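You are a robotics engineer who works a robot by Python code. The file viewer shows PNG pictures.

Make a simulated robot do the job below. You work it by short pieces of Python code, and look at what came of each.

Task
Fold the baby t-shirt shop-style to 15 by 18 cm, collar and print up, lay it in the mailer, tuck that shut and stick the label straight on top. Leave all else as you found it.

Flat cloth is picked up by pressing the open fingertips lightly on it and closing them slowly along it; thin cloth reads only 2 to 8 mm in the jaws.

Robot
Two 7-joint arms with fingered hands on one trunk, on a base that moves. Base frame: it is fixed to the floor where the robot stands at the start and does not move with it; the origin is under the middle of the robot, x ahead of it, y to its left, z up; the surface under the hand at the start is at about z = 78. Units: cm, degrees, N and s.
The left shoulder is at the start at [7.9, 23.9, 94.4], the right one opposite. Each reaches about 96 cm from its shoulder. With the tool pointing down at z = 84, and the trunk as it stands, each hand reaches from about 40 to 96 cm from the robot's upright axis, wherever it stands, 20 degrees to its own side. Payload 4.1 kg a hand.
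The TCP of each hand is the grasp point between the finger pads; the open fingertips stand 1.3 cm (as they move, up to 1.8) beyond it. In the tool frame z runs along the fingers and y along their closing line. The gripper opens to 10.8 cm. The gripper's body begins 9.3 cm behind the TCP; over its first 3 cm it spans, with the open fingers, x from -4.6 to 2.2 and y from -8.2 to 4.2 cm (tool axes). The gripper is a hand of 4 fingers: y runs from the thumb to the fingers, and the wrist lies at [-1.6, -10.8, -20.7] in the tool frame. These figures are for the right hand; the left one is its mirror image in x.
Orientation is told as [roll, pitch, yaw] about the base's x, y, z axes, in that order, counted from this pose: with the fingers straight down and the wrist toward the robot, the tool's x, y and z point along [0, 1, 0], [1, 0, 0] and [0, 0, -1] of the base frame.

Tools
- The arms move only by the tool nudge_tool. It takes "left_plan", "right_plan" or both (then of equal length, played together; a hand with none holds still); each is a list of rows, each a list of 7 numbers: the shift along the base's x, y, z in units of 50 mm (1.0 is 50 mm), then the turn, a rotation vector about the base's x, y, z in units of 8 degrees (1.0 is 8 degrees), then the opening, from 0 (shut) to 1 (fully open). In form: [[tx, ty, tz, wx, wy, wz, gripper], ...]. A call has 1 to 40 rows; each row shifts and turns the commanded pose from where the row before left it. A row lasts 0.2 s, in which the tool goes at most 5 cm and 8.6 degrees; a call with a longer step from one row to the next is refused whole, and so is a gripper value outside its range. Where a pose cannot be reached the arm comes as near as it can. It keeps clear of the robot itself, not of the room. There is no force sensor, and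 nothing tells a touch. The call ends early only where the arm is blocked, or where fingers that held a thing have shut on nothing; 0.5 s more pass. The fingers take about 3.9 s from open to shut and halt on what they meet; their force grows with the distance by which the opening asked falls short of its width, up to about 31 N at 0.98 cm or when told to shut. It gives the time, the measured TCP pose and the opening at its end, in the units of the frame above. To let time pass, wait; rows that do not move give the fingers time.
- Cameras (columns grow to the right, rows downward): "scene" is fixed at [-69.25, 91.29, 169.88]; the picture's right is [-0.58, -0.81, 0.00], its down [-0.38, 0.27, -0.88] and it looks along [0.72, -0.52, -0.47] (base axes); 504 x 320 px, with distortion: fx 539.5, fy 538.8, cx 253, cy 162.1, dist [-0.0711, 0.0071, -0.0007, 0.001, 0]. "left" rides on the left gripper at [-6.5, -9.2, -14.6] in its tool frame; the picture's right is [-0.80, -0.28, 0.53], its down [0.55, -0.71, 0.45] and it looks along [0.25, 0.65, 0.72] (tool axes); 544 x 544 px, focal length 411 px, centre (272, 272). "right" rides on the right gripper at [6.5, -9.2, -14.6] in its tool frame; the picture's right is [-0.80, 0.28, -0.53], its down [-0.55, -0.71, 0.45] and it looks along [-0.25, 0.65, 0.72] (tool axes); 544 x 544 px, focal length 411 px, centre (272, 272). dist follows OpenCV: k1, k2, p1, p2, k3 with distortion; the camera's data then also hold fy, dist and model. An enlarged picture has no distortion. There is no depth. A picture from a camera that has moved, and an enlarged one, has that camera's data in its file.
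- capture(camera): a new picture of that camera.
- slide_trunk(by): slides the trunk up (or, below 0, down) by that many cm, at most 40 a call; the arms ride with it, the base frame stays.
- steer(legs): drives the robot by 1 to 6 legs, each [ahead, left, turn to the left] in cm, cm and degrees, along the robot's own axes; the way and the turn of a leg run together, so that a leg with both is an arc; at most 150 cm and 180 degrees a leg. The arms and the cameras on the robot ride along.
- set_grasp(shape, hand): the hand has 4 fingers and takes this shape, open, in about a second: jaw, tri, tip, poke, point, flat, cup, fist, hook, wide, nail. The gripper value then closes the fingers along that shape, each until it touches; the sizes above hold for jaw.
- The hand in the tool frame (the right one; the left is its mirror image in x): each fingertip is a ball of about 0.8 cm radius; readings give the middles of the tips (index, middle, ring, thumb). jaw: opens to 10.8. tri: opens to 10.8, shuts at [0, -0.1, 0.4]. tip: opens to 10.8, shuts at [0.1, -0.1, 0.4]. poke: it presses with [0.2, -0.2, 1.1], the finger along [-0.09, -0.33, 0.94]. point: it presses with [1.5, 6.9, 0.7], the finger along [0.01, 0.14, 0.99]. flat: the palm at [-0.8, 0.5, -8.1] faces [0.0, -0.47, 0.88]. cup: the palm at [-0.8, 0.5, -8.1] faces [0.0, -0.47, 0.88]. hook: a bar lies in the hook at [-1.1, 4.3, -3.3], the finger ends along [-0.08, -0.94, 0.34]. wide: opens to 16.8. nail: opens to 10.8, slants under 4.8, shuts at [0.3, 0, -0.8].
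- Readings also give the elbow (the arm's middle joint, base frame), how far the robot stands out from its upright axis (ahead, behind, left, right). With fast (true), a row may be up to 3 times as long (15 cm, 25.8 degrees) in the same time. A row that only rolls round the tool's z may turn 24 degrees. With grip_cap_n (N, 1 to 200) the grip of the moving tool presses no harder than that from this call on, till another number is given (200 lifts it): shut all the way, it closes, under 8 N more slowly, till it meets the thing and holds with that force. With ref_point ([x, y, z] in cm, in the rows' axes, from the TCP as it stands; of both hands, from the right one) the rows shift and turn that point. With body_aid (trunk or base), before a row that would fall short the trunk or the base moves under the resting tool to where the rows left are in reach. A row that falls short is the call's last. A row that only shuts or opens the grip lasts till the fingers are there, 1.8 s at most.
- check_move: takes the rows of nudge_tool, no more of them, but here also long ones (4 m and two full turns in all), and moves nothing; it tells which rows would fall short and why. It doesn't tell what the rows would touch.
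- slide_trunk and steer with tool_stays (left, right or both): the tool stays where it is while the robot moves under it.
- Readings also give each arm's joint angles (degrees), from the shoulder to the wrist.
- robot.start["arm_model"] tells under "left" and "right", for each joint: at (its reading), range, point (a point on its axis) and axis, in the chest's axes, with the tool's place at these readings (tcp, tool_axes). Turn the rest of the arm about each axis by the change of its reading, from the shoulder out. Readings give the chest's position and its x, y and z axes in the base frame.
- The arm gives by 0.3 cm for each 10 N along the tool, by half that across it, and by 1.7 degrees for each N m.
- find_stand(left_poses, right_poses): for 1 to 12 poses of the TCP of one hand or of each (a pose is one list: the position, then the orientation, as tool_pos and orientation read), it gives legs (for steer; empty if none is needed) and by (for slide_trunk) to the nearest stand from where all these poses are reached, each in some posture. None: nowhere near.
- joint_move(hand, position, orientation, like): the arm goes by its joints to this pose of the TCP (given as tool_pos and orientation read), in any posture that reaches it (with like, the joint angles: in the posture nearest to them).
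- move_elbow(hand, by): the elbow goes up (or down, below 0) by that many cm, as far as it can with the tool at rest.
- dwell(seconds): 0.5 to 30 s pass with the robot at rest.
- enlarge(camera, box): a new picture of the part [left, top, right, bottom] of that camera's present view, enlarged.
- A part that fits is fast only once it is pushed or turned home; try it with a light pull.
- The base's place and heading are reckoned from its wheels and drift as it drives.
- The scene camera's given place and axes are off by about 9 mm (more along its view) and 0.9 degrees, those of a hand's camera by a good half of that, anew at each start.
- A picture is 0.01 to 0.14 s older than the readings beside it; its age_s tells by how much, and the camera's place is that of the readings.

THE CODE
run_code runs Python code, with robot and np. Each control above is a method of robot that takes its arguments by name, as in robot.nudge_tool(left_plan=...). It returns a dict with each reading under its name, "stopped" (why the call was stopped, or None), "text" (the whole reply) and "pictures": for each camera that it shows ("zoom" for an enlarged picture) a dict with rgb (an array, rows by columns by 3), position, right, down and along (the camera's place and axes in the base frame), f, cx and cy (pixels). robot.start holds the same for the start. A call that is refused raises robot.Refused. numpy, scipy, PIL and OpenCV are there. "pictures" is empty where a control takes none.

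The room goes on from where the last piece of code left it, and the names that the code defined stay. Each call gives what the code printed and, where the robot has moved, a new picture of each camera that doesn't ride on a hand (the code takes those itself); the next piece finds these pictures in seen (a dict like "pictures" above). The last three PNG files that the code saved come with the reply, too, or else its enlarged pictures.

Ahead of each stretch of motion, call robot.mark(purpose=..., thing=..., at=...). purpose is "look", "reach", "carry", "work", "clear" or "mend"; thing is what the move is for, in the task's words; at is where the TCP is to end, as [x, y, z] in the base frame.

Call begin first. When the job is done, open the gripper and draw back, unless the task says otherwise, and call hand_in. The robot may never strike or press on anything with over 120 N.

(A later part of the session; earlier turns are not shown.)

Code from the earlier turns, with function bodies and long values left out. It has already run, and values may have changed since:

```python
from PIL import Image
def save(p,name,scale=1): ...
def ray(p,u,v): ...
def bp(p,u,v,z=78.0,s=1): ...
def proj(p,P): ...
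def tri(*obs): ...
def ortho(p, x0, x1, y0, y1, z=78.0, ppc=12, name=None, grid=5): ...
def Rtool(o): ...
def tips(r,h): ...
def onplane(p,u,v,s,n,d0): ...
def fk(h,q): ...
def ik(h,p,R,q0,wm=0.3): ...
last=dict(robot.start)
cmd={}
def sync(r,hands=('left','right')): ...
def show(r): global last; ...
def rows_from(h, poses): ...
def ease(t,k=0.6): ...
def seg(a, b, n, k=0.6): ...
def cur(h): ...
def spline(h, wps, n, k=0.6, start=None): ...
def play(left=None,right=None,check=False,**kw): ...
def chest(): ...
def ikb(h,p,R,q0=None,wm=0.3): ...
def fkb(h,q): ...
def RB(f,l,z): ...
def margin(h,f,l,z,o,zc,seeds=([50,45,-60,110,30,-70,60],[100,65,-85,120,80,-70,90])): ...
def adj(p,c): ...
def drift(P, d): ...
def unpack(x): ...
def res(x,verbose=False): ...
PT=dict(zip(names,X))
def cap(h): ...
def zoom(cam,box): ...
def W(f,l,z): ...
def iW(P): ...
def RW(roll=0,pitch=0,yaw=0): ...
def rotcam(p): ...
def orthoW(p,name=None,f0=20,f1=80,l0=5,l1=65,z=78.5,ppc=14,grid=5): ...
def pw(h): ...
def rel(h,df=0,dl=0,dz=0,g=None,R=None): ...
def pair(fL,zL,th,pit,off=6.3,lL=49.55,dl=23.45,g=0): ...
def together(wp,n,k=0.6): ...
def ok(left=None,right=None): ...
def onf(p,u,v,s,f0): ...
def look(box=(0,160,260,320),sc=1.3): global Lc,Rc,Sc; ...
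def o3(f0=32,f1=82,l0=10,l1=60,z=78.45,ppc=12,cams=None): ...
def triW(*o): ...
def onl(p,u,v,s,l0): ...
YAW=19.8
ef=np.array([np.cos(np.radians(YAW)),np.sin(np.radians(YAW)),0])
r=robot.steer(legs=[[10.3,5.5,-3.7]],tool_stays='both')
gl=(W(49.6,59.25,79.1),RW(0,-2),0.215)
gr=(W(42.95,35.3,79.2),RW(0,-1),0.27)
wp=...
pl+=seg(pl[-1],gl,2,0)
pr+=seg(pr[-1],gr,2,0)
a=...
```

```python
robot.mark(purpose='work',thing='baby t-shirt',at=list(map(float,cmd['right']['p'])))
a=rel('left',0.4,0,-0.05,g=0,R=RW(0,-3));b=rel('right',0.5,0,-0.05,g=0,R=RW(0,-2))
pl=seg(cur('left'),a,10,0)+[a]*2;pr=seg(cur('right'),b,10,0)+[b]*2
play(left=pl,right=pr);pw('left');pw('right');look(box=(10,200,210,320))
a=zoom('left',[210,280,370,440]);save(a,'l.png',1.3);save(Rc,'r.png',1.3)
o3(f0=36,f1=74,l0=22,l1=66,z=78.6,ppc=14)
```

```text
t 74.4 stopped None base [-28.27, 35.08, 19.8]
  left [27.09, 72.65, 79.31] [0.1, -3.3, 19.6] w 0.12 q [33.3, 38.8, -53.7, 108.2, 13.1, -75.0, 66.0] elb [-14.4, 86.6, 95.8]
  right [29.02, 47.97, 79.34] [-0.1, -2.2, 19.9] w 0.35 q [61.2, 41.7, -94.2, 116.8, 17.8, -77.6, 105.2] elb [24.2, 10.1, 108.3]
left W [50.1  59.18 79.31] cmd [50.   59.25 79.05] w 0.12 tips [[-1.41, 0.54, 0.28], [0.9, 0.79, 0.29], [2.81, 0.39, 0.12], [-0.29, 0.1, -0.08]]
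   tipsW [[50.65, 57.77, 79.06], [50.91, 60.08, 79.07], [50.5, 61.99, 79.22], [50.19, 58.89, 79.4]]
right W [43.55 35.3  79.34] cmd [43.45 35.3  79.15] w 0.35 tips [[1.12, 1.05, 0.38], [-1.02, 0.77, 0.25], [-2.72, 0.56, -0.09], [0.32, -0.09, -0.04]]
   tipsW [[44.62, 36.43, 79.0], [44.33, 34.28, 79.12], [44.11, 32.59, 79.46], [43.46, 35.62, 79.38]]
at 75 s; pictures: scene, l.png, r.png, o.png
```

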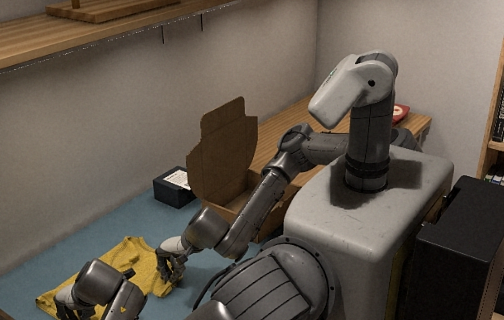

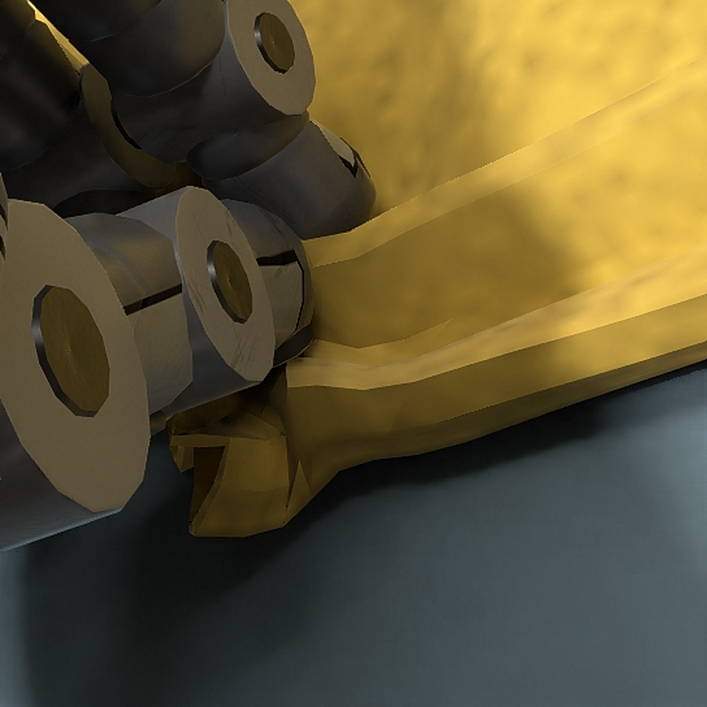

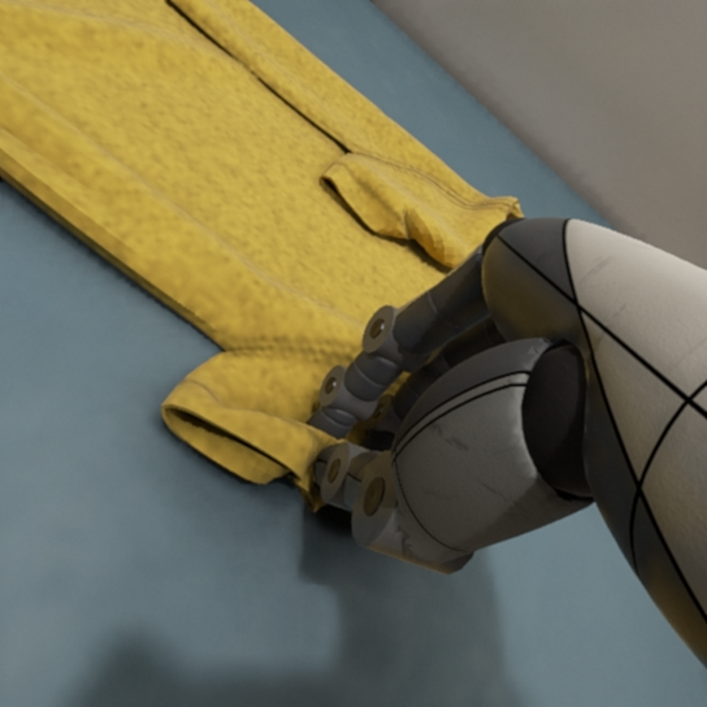

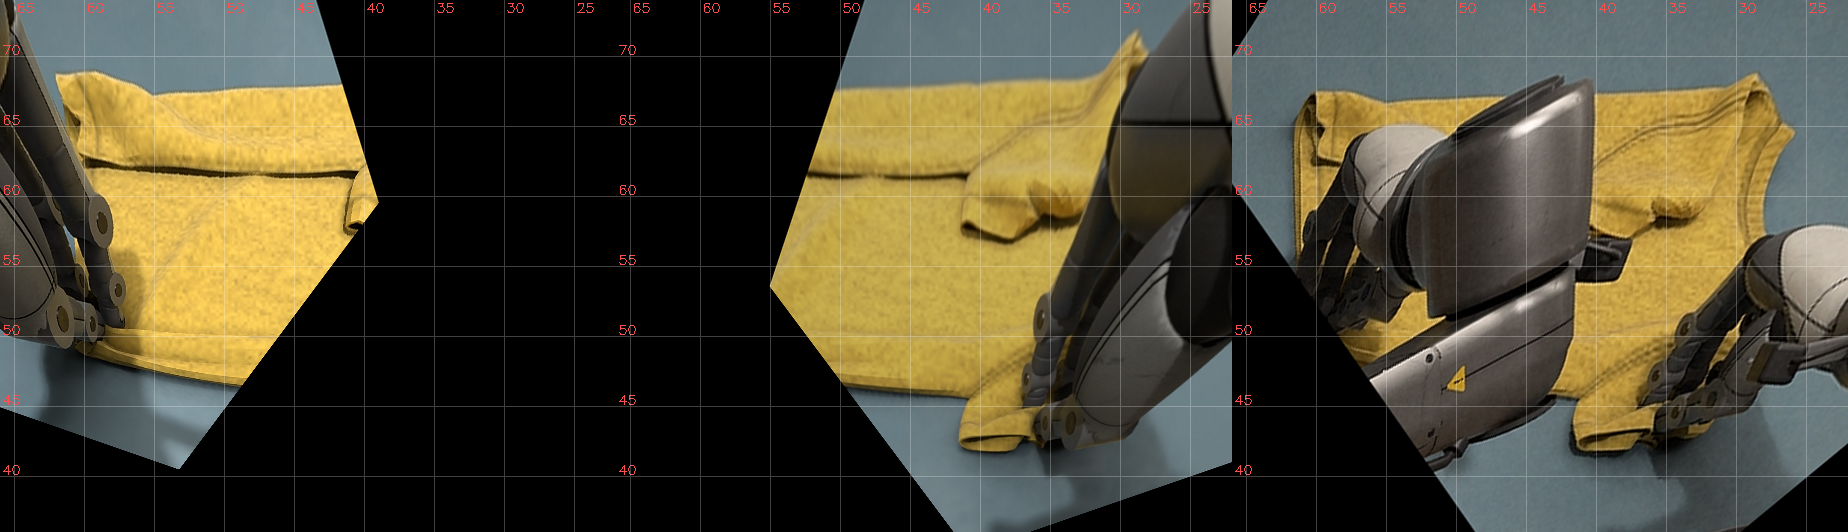

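```python
wp=[((W(50.2,59.2,80.5),RW(0,0),0),(W(44.6,35.3,82.8),RW(0,2),0)),
    ((W(51.0,59.2,81.6),RW(0,6),0),(W(47.6,35.3,86.0),RW(0,7),0)),
    ((W(51.8,59.2,81.8),RW(0,10),0),(W(51.0,35.3,87.0),RW(0,10),0))]
pl,pr=together(wp,10,k=0.5)
print([round(float(np.linalg.norm(a[0]-b[0])),1) for a,b in zip(pl,pr)])
robot.mark(purpose='work',thing='baby t-shirt',at=list(map(float,W(59.5,35.3,81.5))))
if ok(pl,pr):
    play(left=pl,right=pr);pw('left');pw('right');look(box=(10,200,210,320))
    save(Lc,'l.png',1.3);save(Rc,'r.png',1.3)
```

```text
[24.8, 24.8, 24.7, 24.6, 24.6, 24.6, 24.5, 24.5, 24.5, 24.5]
t 78.5 stopped None base [-28.27, 35.08, 19.8]
  left [28.76, 73.2, 81.8] [-0.3, 10.2, 19.6] w 0.0 q [42.1, 37.8, -50.1, 102.8, 33.6, -83.4, 59.5] elb [-9.41, 86.6, 99.3]
  right [36.17, 50.56, 86.88] [0.0, 9.8, 19.8] w 0.0 q [73.8, 42.5, -86.5, 106.8, 49.1, -71.3, 89.0] elb [26.6, 13.0, 116.2]
left W [51.86 59.13 81.8 ] cmd [51.8 59.2 81.8] w 0.0 tips [[-1.28, 1.23, 0.6], [1.09, -0.62, -0.19], [2.78, 0.03, 0.06], [-0.41, 0.71, -0.17]]
   tipsW [[52.96, 57.84, 81.0], [51.28, 60.22, 82.09], [51.88, 61.91, 81.72], [52.58, 58.72, 81.84]]
right W [51.16 35.32 86.88] cmd [51.  35.3 87. ] w 0.0 tips [[1.07, 1.14, 0.46], [-1.24, 0.44, 0.39], [-2.64, 0.1, 0.15], [0.29, -0.1, 0.01]]
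   tipsW [[52.2, 36.39, 86.23], [51.53, 34.08, 86.42], [51.23, 32.68, 86.72], [51.06, 35.61, 86.89]]
at 79 s; pictures: scene, z2.png, l.png, r.png
```

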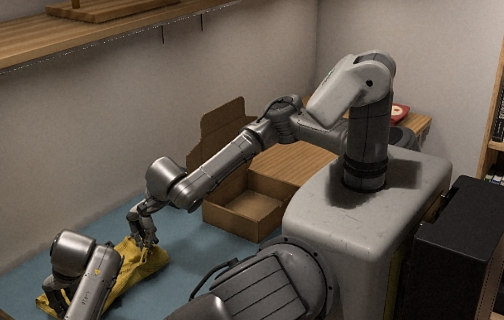

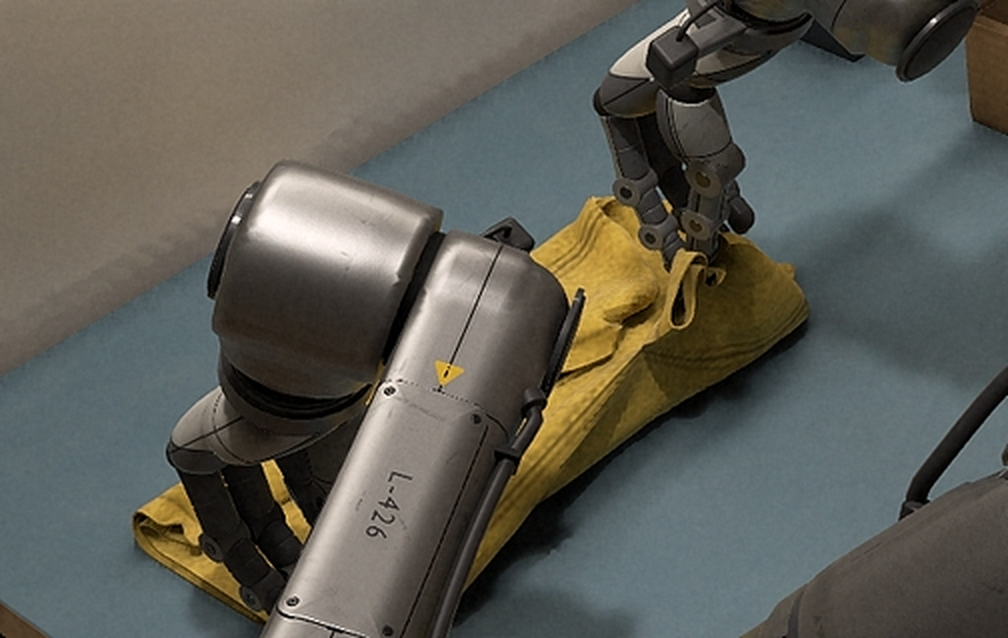

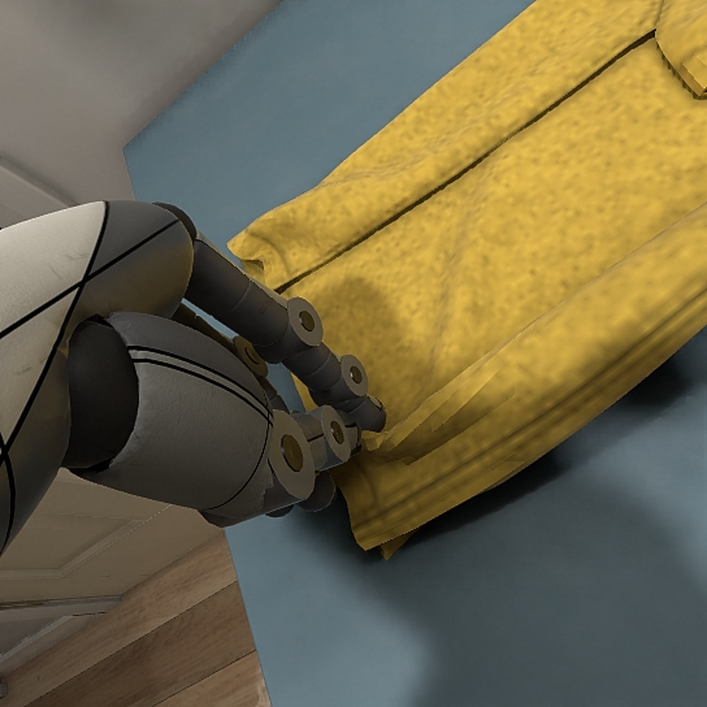

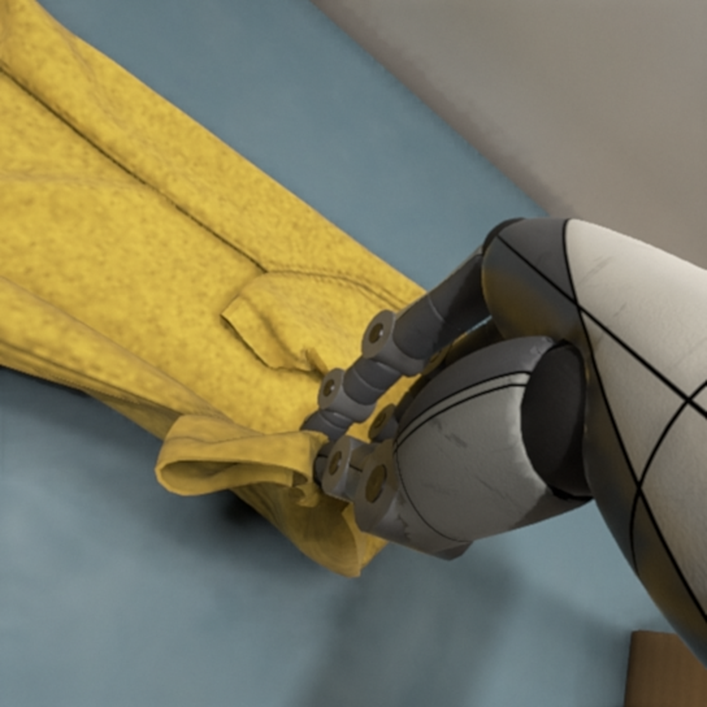

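```python
def gam(p,name,sc=1.5,g=0.7):
    im=np.clip((p['rgb']/255.)**g*255,0,255).astype(np.uint8);im=Image.fromarray(im);im.resize((int(im.width*sc),int(im.height*sc)),Image.LANCZOS).save(name)
a=zoom('left',[220,290,380,450]);gam(a,'l.png',1.6)
b=zoom('right',[110,290,310,460]);gam(b,'r.png',1.6)
c=zoom('scene',[110,225,190,290]);gam(c,'z2.png',2)
```

```text
at 80 s; pictures: l.png, r.png, z2.png
```

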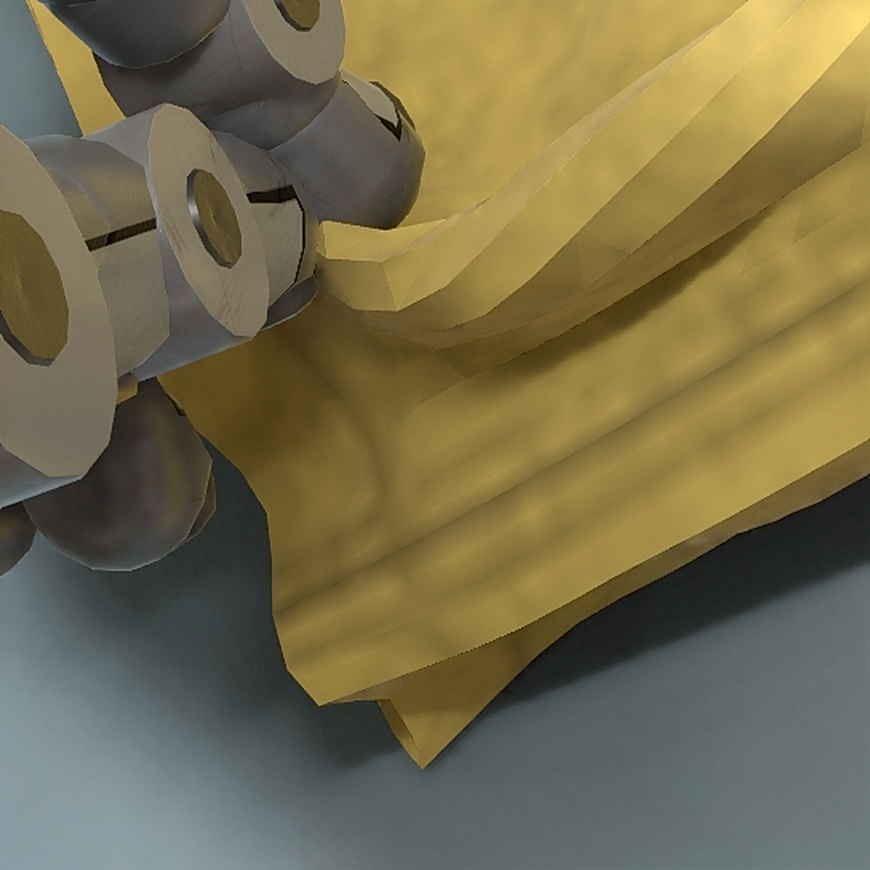

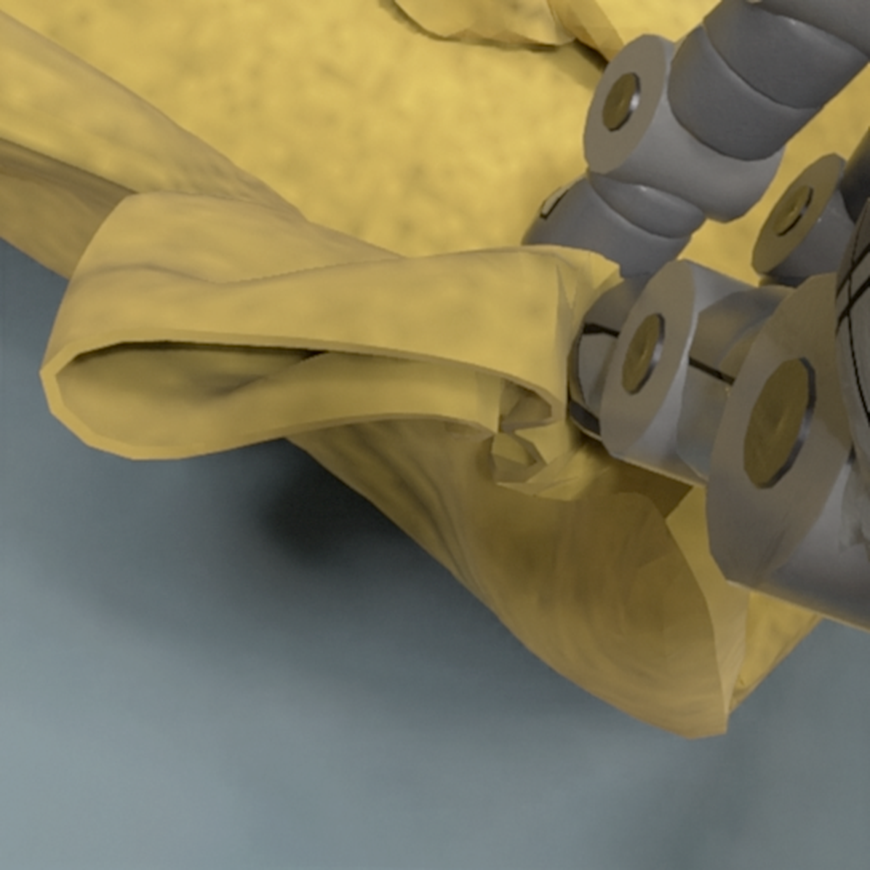

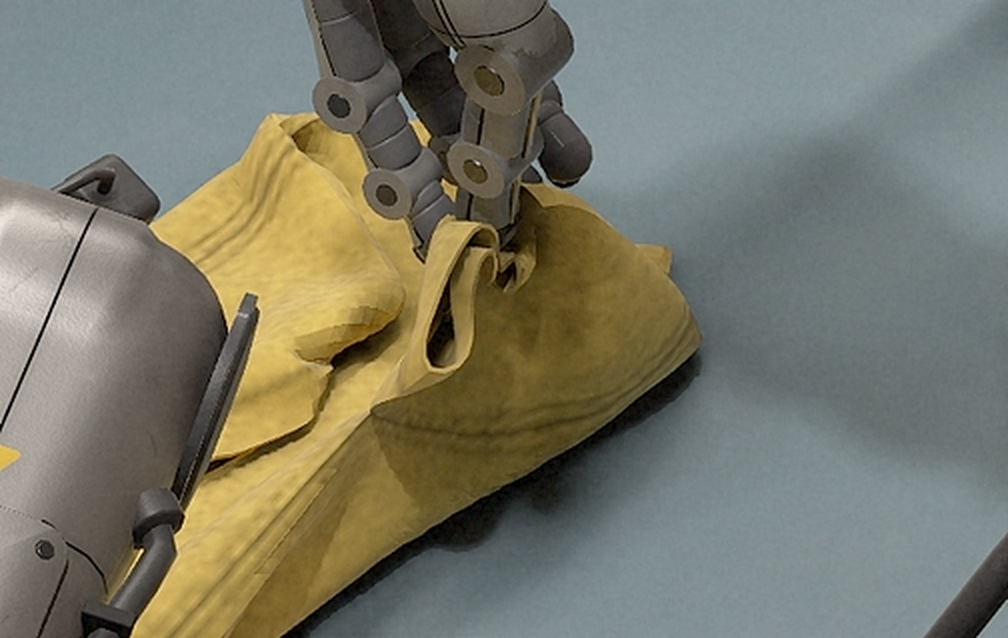

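```python
wp=[((W(54.2,59.2,83.2),RW(0,13),0),(W(54.6,35.3,86.1),RW(0,13),0)),
    ((W(57.0,59.2,82.8),RW(0,17),0),(W(57.6,35.3,84.2),RW(0,17),0)),
    ((W(58.6,59.2,81.6),RW(0,20),0),(W(59.2,35.3,82.4),RW(0,20),0))]
pl,pr=together(wp,10,k=0.5)
if ok(pl,pr):
    play(left=pl,right=pr);pw('left');pw('right');look(box=(10,200,210,320))
    save(Lc,'l.png',1.3);save(Rc,'r.png',1.3);o3(f0=42,f1=74,l0=22,l1=66,z=78.8,ppc=14)
```

```text
t 83.0 stopped None base [-28.27, 35.08, 19.8]
  left [35.15, 75.52, 81.49] [-0.2, 20.0, 19.5] w 0.0 q [52.9, 31.0, -49.6, 78.7, 46.5, -82.2, 47.7] elb [-2.2, 83.1, 102.9]
  right [43.91, 53.44, 82.28] [-0.1, 20.1, 20.0] w 0.0 q [75.3, 30.4, -85.5, 75.0, 67.9, -64.4, 65.8] elb [26.1, 21.0, 114.4]
left W [58.65 59.15 81.49] cmd [58.6 59.2 81.6] w 0.0 tips [[-1.45, 1.34, 0.77], [1.09, -0.82, -0.25], [2.85, 0.03, -0.04], [-0.51, 1.23, -0.33]]
   tipsW [[59.64, 57.69, 80.31], [57.97, 60.24, 82.0], [58.71, 62.0, 81.51], [59.92, 58.63, 81.38]]
right W [59.42 35.41 82.28] cmd [59.2 35.3 82.4] w 0.0 tips [[1.07, 1.14, 0.46], [-1.17, 0.48, 0.25], [-2.64, 0.1, 0.15], [0.28, 0.2, -0.03]]
   tipsW [[60.32, 36.48, 81.45], [59.79, 34.24, 81.88], [59.47, 32.77, 82.11], [59.61, 35.69, 82.24]]
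at 84 s; pictures: scene, l.png, r.png, o.png
```

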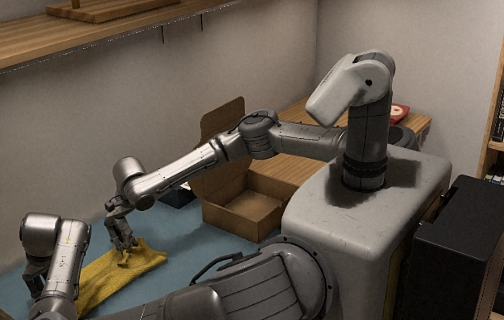

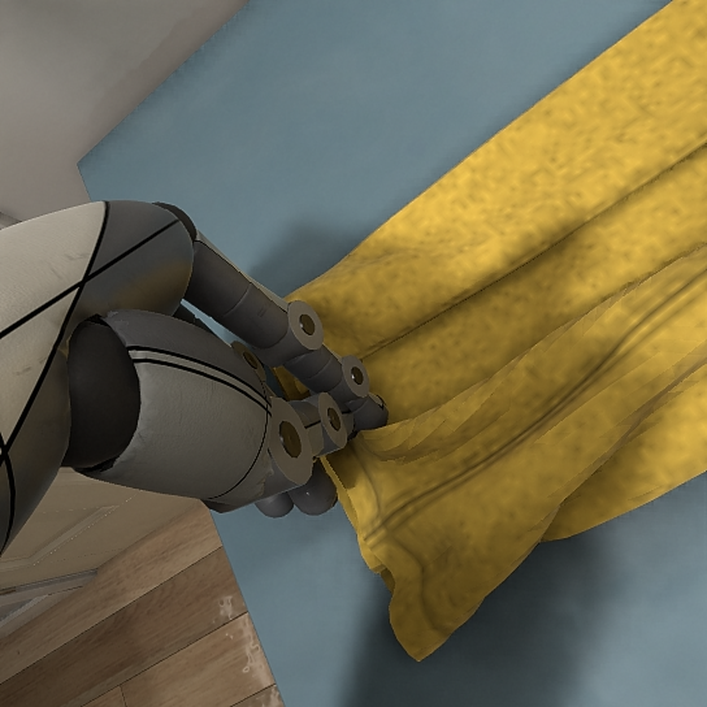

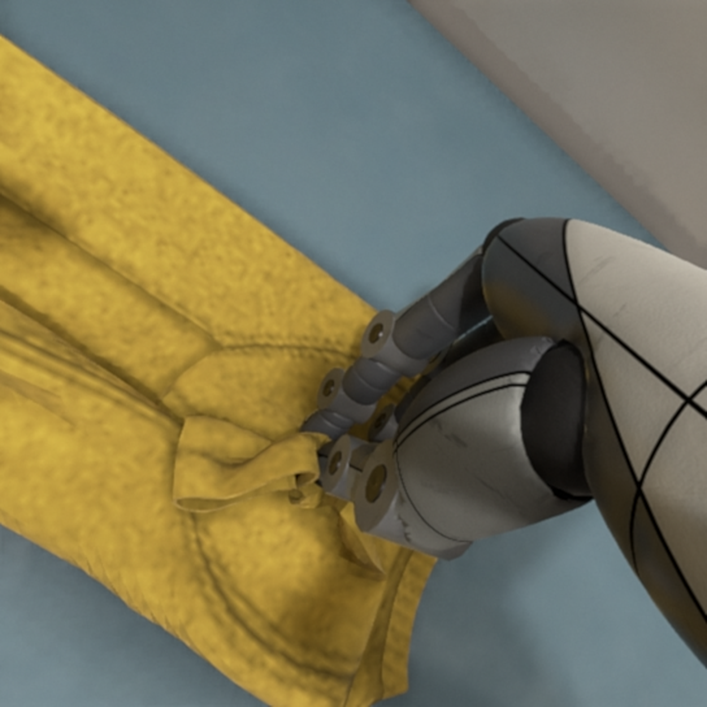

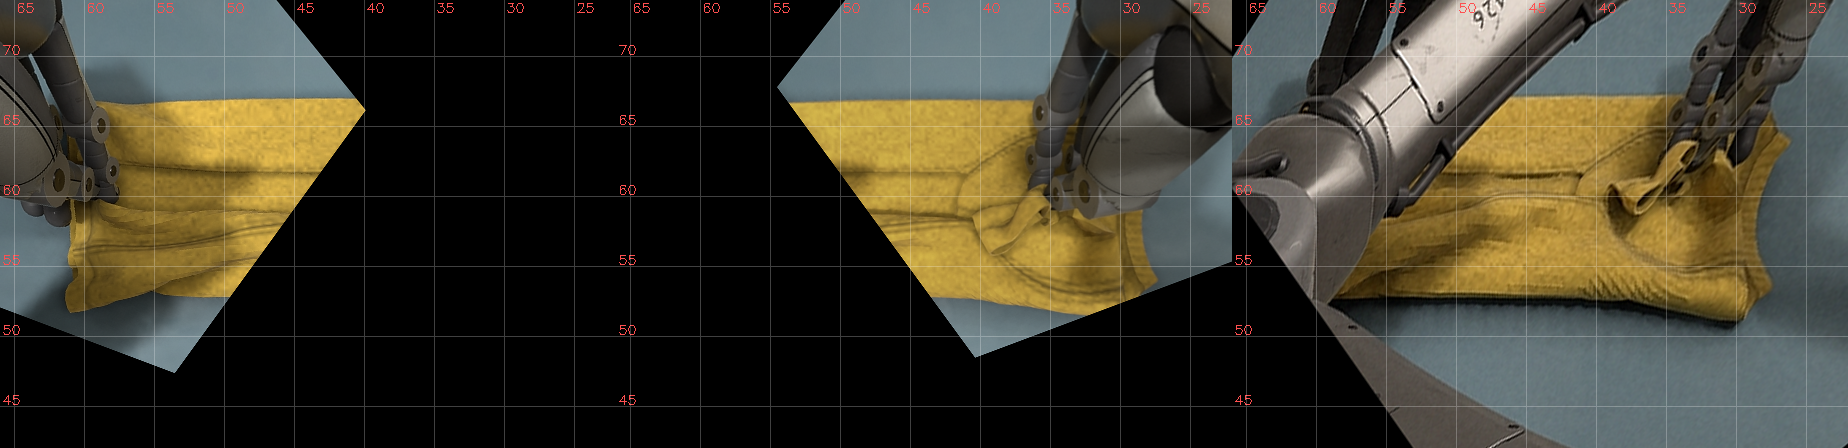

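```python
wp=[((W(59.3,59.2,80.7),RW(0,15),0),(W(59.6,35.4,81.4),RW(0,15),0))]
pl,pr=together(wp,4,k=0.5)
a=(W(60.9,59.2,81.2),RW(0,12),0.15);b=(W(61.0,35.6,81.4),RW(0,8),0.15)
pl+=seg(pl[-1],a,6,0);pr+=seg(pr[-1],b,6,0)
pl+=spline('left',[(W(61.2,59.3,82.6),RW(0,10),0.15),(W(60.5,60,85.5),RW(0,8),0.15)],9,0.4,start=a)
pr+=spline('right',[(W(63.5,36.3,81.3),RW(0,-4),0.15),(W(66.3,36.3,81.2),RW(0,-10),0.15),(W(66.8,36.0,84.5),RW(0,-8),0.15)],9,0.3,start=b)
if ok(pl,pr):
    play(left=pl,right=pr);pw('left');pw('right');look(box=(10,200,210,320))
    save(Lc,'l.png',1.3);save(Rc,'r.png',1.3);save(Sc,'z2.png',2)
```

```text
t 90.6 stopped None base [-28.27, 35.08, 19.8]
  left [36.68, 76.95, 85.43] [-0.3, 8.0, 20.0] w 1.64 q [51.2, 35.0, -49.2, 87.4, 37.9, -78.2, 52.7] elb [-4.2, 85.3, 103.1]
  right [50.83, 56.66, 84.45] [-0.2, -7.8, 19.8] w 1.68 q [71.6, 30.9, -88.3, 76.2, 31.7, -54.5, 86.2] elb [25.7, 19.7, 112.0]
left W [60.58 59.98 85.43] cmd [60.5 60.  85.5] w 1.64 tips [[-0.9, 1.71, 0.48], [1.03, 1.59, 0.39], [2.79, 1.57, -0.07], [0.06, -1.62, 0.28]]
   tipsW [[62.21, 59.08, 84.72], [62.09, 61.01, 84.82], [62.13, 62.77, 85.27], [58.93, 60.03, 85.38]]
right W [67.02 36.09 84.45] cmd [66.8 36.  84.5] w 1.68 tips [[0.76, 1.65, 0.4], [-0.92, 1.61, 0.42], [-2.73, 1.6, 0.05], [-0.05, -1.58, 0.28]]
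   tipsW [[68.71, 36.85, 84.28], [68.67, 35.17, 84.26], [68.61, 33.36, 84.63], [65.49, 36.04, 83.96]]
at 91 s; pictures: scene, l.png, r.png, z2.png
```

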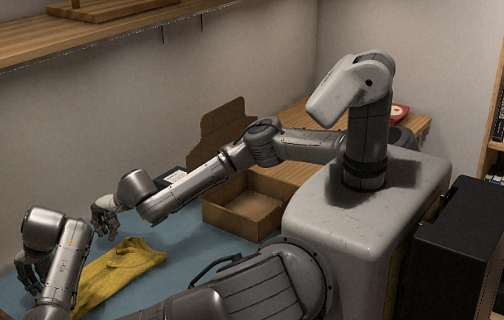

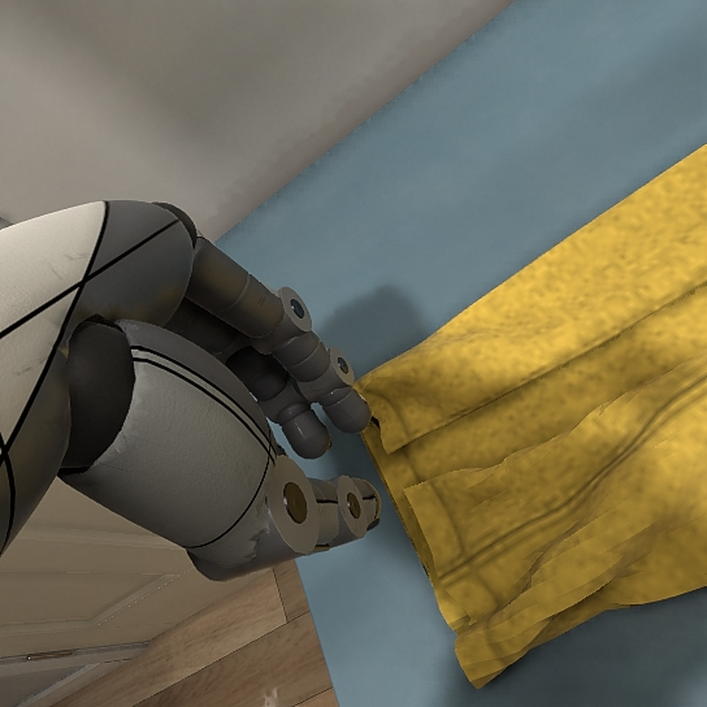

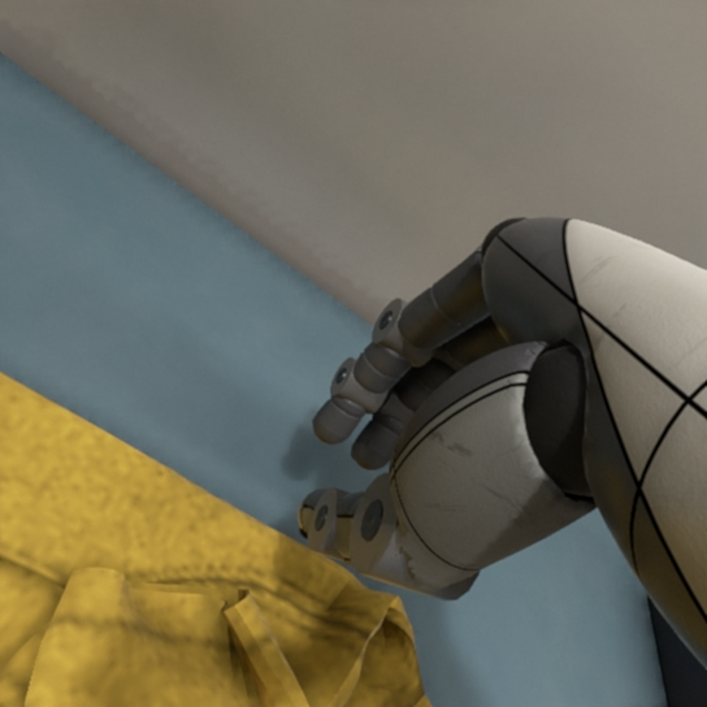

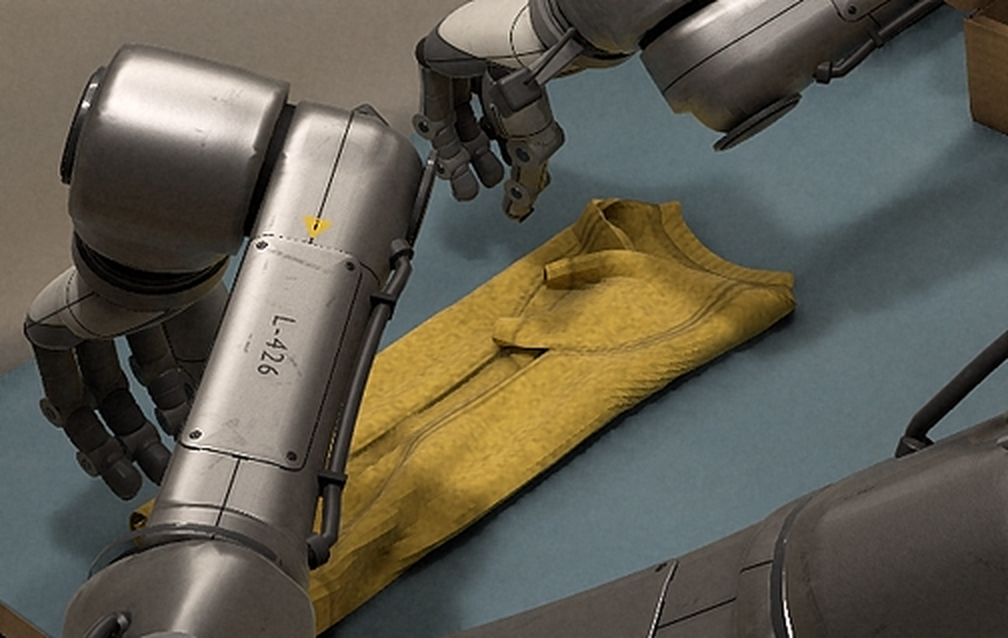

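```python
c=zoom('scene',[100,225,180,290]);gam(c,'z2.png',2.4,0.8)
o3(f0=46,f1=72,l0=22,l1=64,z=78.9,ppc=20,cams=[Lc,Sc])
orthoW(c,'o2.png',f0=47,f1=71,l0=22,l1=48,z=78.9,ppc=32,grid=2)
```

```text
at 91 s; pictures: z2.png, o.png, o2.png
```

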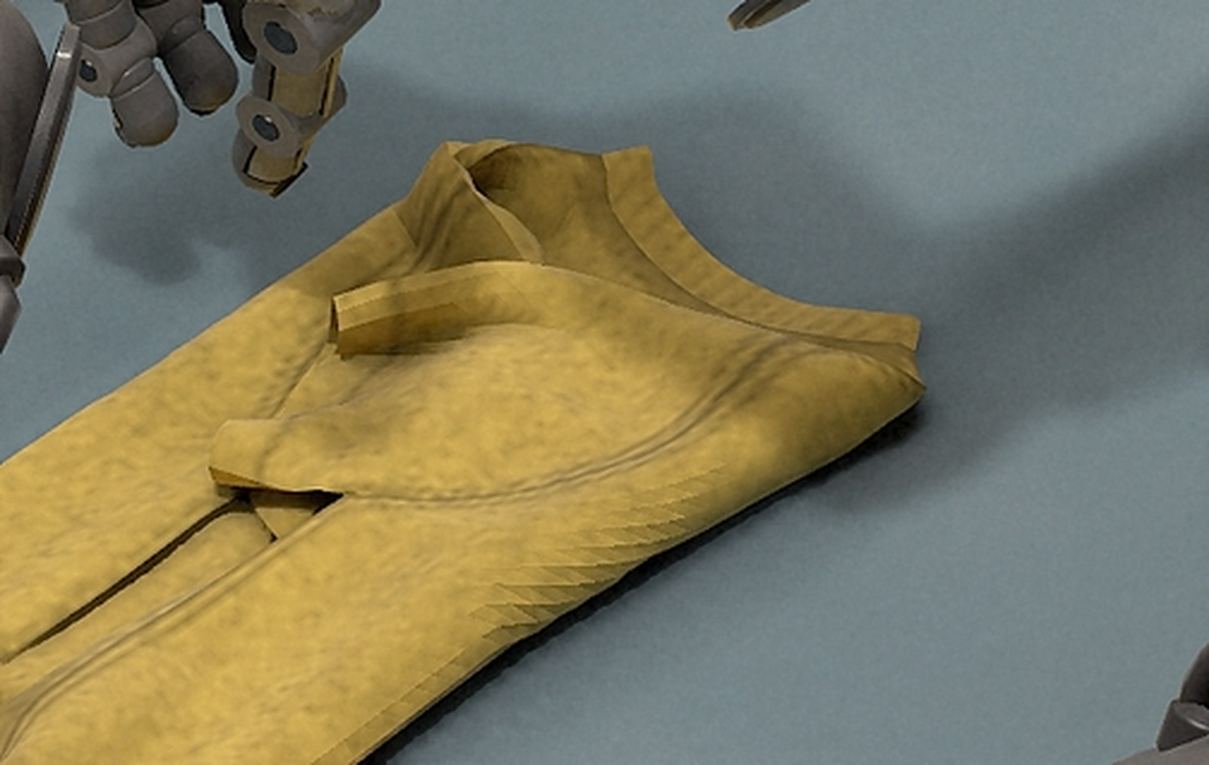

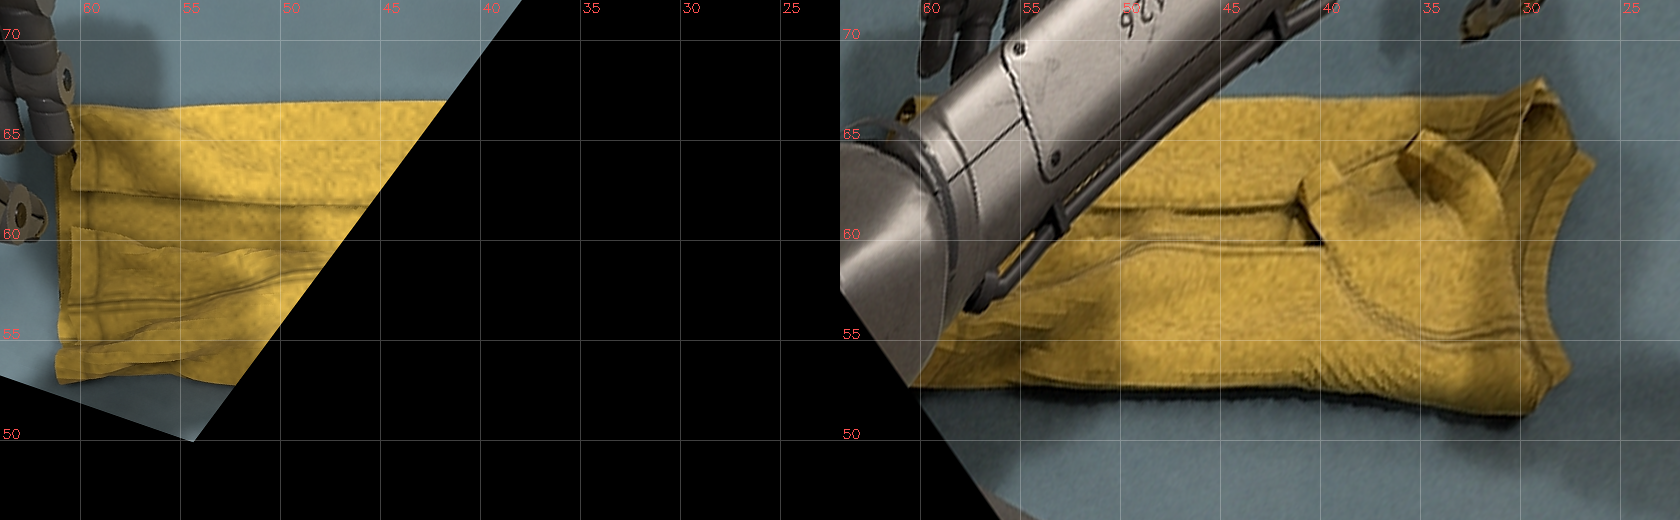

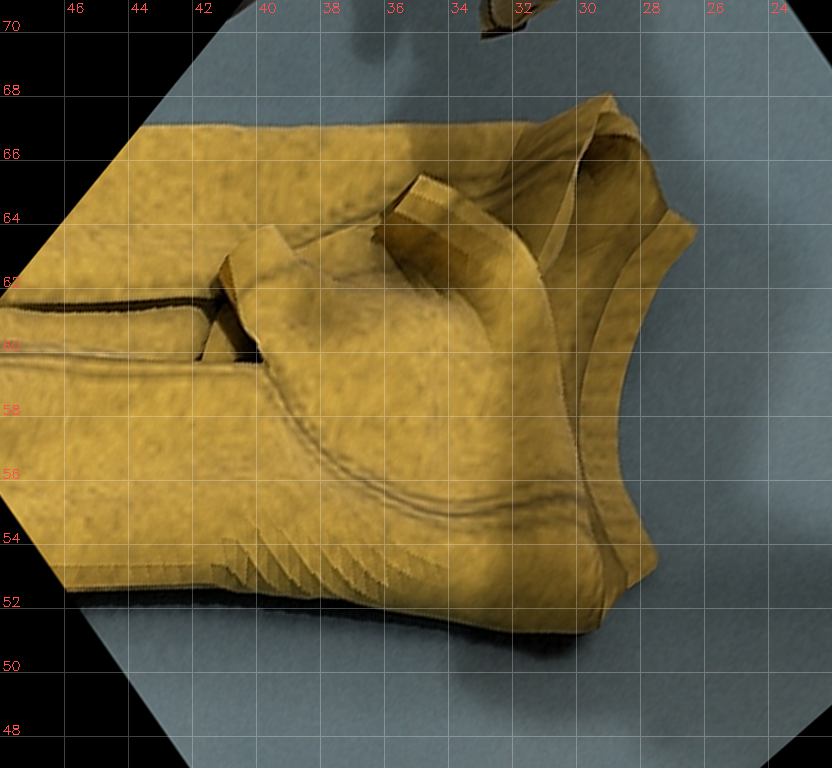

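```python
pl=spline('left',[(W(60.4,58.5,86),RW(0,2,-45),0.32),(W(60.3,56.5,83.0),RW(0,-1,-90),0.45),(W(60.3,56.5,81.6),RW(0,-1,-90),0.45)],17,0.5)
pr=spline('right',[(W(60,31,92),RW(0,-4,0),0.15),(W(46,24,98),RW(0,5,0),0.15)],17)
print(ok(pl,pr))
q0=last['left_joint angles']
for P,R in ((W(60.3,56.5,79.5),RW(0,-1,-90)),(W(60.3,52,88),RW(0,5,-90)),(W(60.3,46,91),RW(0,12,-90)),(W(60.3,36,84),RW(0,25,-90)),(W(60.3,35,82.5),RW(0,25,-90)),(W(60.3,27,82.5),RW(0,-10,-90))):
    q,e,m=ikb('left',P,R,q0);q0=q;print(iW(P),q.round(),round(e,2),round(m),iW(fkb('left',q)[2][3]))
```

```text
True
[60.3 56.5 79.5] [ 61.  29. -49.  52.  97. -71. -69.] 0.0 44 [ 29.25  76.06 106.73]
[60.3 52.  88. ] [ 70.  32. -59.  63.  98. -70. -53.] 0.0 45 [ 31.21  76.15 112.62]
[60.3 46.  91. ] [ 78.  26. -67.  61.  98. -71. -45.] 0.0 44 [ 33.04  70.75 116.3 ]
[60.3 36.  84. ] [ 84.  -4. -71.  21.  91. -72. -52.] 0.95 19 [ 29.94  50.97 114.39]
[60.3 35.  82.5] [ 83.  -5. -72.  21.  91. -70. -52.] 1.51 18 [ 29.59  50.59 113.65]
[60.3 27.  82.5] [ 75.  -3. -39.  21.  91. -62. -70.] 0.98 19 [ 29.87  53.13 110.95]
at 91 s; pictures: scene
```

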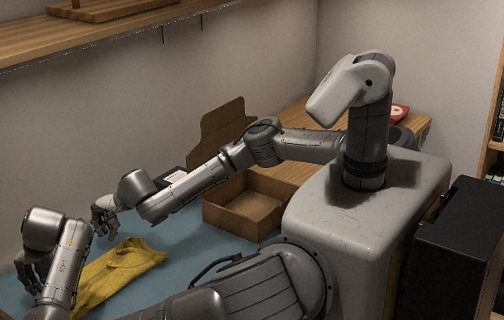

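```python
robot.mark(purpose='reach',thing='baby t-shirt',at=list(map(float,W(60.3,56.5,79.5))))
r=robot.steer(legs=[[2.5,-14,0]],tool_stays='both');show(r);sync(r)
print('robot',iW([*last['robot x, y, heading'][:2],0]))
pl=spline('left',[(W(60.4,58.5,86),RW(0,2,-45),0.32),(W(60.3,56.6,84.0),RW(0,-1,-90),0.45)],15,0.5)
pr=spline('right',[(W(60,31,92),RW(0,-4,0),0.15),(W(47,25,98),RW(0,5,0),0.15)],15)
if ok(pl,pr):
    play(left=pl,right=pr);pw('left');pw('right');look(box=(10,200,210,320))
    save(Lc,'l.png',1.3);save(Sc,'z2.png',2);o3(f0=46,f1=72,l0=22,l1=64,z=78.9,ppc=14)
```

```text
t 94.4 stopped None base [-20.58, 23.23, 19.5]
  left [36.88, 76.97, 85.41] [-0.3, 8.1, 19.9] w 1.64 q [43.5, 49.1, -43.2, 93.0, 44.7, -72.8, 44.2] elb [-5.3, 79.6, 104.4]
  right [50.94, 56.72, 84.45] [-0.2, -7.8, 19.8] w 1.68 q [75.1, 14.6, -88.7, 67.2, 32.7, -61.2, 90.0] elb [30.0, 18.1, 111.0]
robot [-11.49  28.83   0.  ]
t 97.8 stopped None base [-20.58, 23.23, 19.5]
  left [37.62, 73.62, 84.06] [0.2, -1.3, -70.4] w 4.76 q [54.5, 43.6, -40.6, 63.3, 99.5, -79.9, -71.3] elb [1.4, 77.2, 107.9]
  right [35.7, 39.35, 98.02] [-0.1, 4.8, 19.7] w 1.68 q [78.1, 43.8, -77.6, 125.0, 50.9, -89.1, 98.3] elb [34.1, 1.0, 119.8]
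left W [60.33 56.52 84.06] cmd [60.3 56.6 84. ] w 4.76 tips [[-0.93, 3.17, 0.41], [1.06, 3.19, 0.4], [2.77, 3.24, 0.08], [0.32, -3.15, 0.31]]
   tipsW [[59.39, 53.35, 83.72], [61.38, 53.32, 83.74], [63.09, 53.27, 84.06], [60.67, 59.67, 83.68]]
right W [46.92 24.93 98.02] cmd [47. 25. 98.] w 1.68 tips [[0.76, 1.65, 0.4], [-0.92, 1.61, 0.42], [-2.73, 1.6, 0.05], [-0.05, -1.58, 0.28]]
   tipsW [[48.53, 25.69, 97.48], [48.49, 24.01, 97.47], [48.5, 22.2, 97.84], [45.32, 24.88, 97.87]]
at 98 s; pictures: scene, l.png, z2.png, o.png
```

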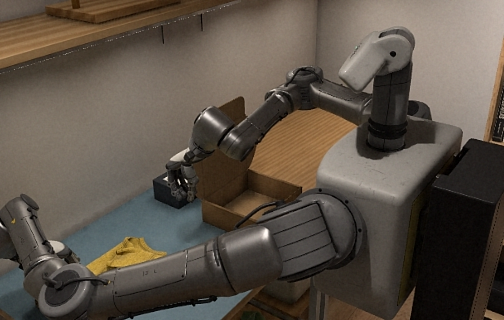

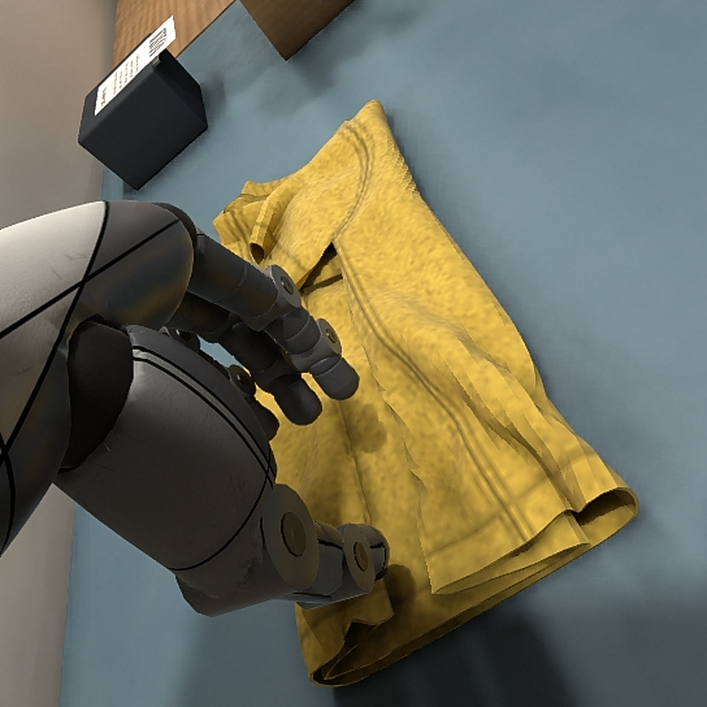

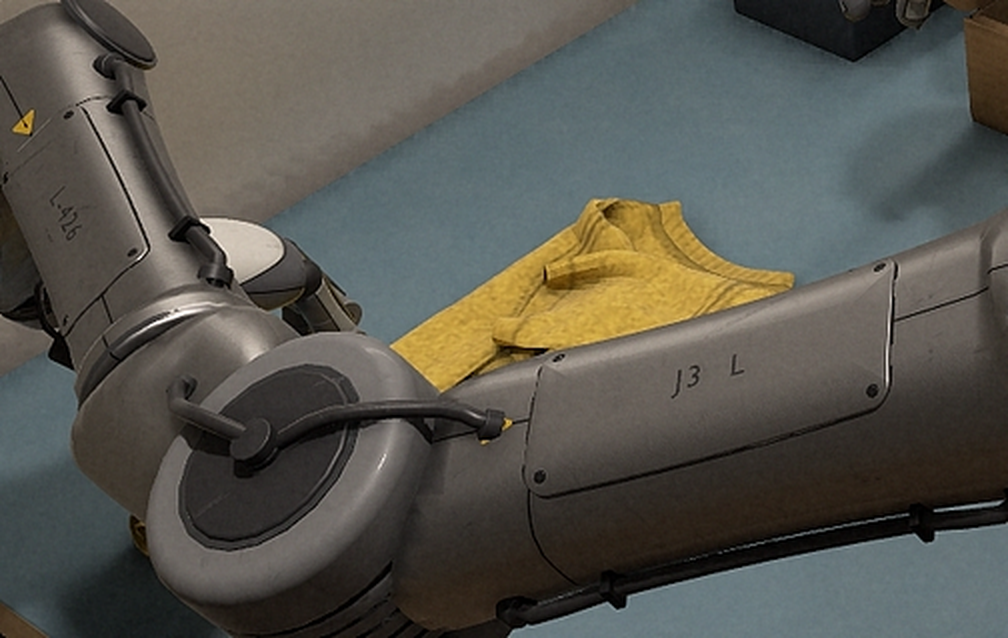

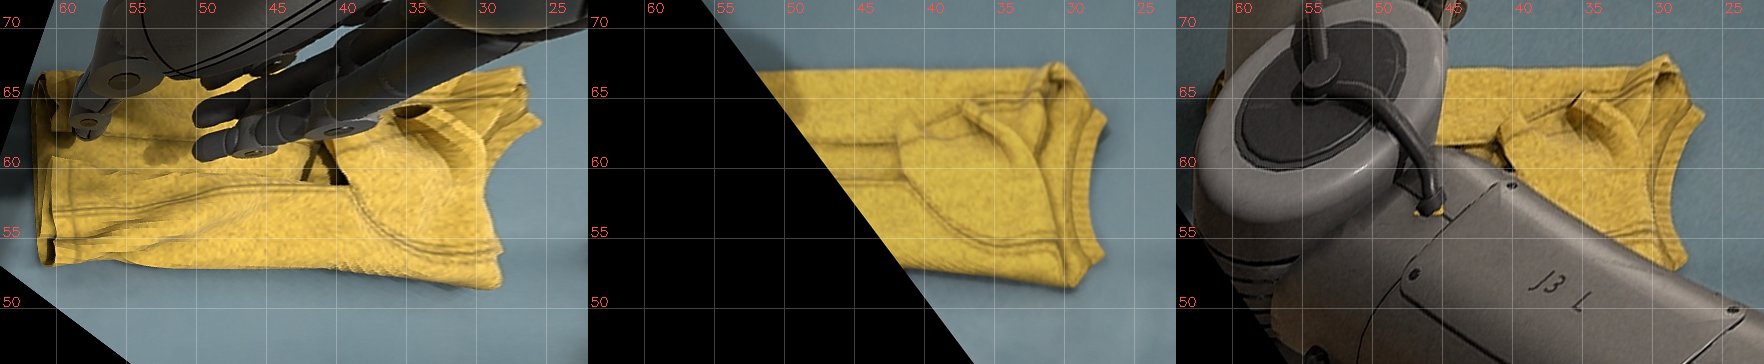

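```python
g0=(W(59.9,56.55,79.3),RW(0,-1,-90),0.45)
pl=spline('left',[(W(59.9,56.55,81),RW(0,-1,-90),0.45),g0],7,0.6)
play(left=pl);pw('left')
robot.mark(purpose='work',thing='baby t-shirt',at=list(map(float,g0[0])))
a=(W(59.9,56.2,79.25),RW(0,-2.5,-90),0.0)
pl=seg(cur('left'),a,14,0)+[a]*2
play(left=pl,grip_cap_n=18);pw('left');look(box=(10,200,210,320))
save(Lc,'l.png',1.5);save(Rc,'r.png',1.5);o3(f0=46,f1=72,l0=22,l1=64,z=78.9,ppc=14)
```

```text
t 99.6 stopped None base [-20.58, 23.23, 19.5]
  left [37.27, 73.46, 79.56] [0.3, -1.1, -70.3] w 4.84 q [52.5, 40.6, -40.9, 58.9, 97.7, -77.9, -75.4] elb [1.7, 75.9, 105.9]
  right [35.7, 39.34, 98.11] [-0.2, 4.8, 19.6] w 1.68 q [78.2, 43.7, -77.6, 124.8, 51.0, -89.1, 98.2] elb [34.1, 1.0, 119.8]
left W [59.95 56.49 79.56] cmd [59.9  56.55 79.3 ] w 4.84 tips [[-0.93, 3.17, 0.41], [1.06, 3.19, 0.4], [2.77, 3.24, 0.08], [0.32, -3.34, 0.29]]
   tipsW [[59.02, 53.32, 79.21], [61.01, 53.29, 79.23], [62.72, 53.25, 79.56], [60.28, 59.83, 79.21]]
t 103.3 stopped None base [-20.58, 23.23, 19.5]
  left [37.42, 73.24, 79.52] [0.3, -2.7, -70.3] w 0.78 q [52.4, 40.3, -40.0, 57.9, 98.7, -78.1, -76.5] elb [1.8, 75.8, 105.8]
  right [35.73, 39.37, 98.08] [-0.2, 4.8, 19.6] w 1.68 q [78.2, 43.7, -77.6, 124.8, 51.1, -89.0, 98.2] elb [34.1, 1.0, 119.8]
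left W [60.02 56.23 79.52] cmd [59.9  56.2  79.25] w 0.78 tips [[-0.84, 1.21, 0.44], [1.03, 1.11, 0.38], [2.76, 0.79, 0.1], [-0.2, -0.52, 0.16]]
   tipsW [[59.18, 55.01, 79.13], [61.05, 55.11, 79.2], [62.78, 55.44, 79.47], [59.82, 56.75, 79.33]]
at 103 s; pictures: scene, l.png, r.png, o.png
```

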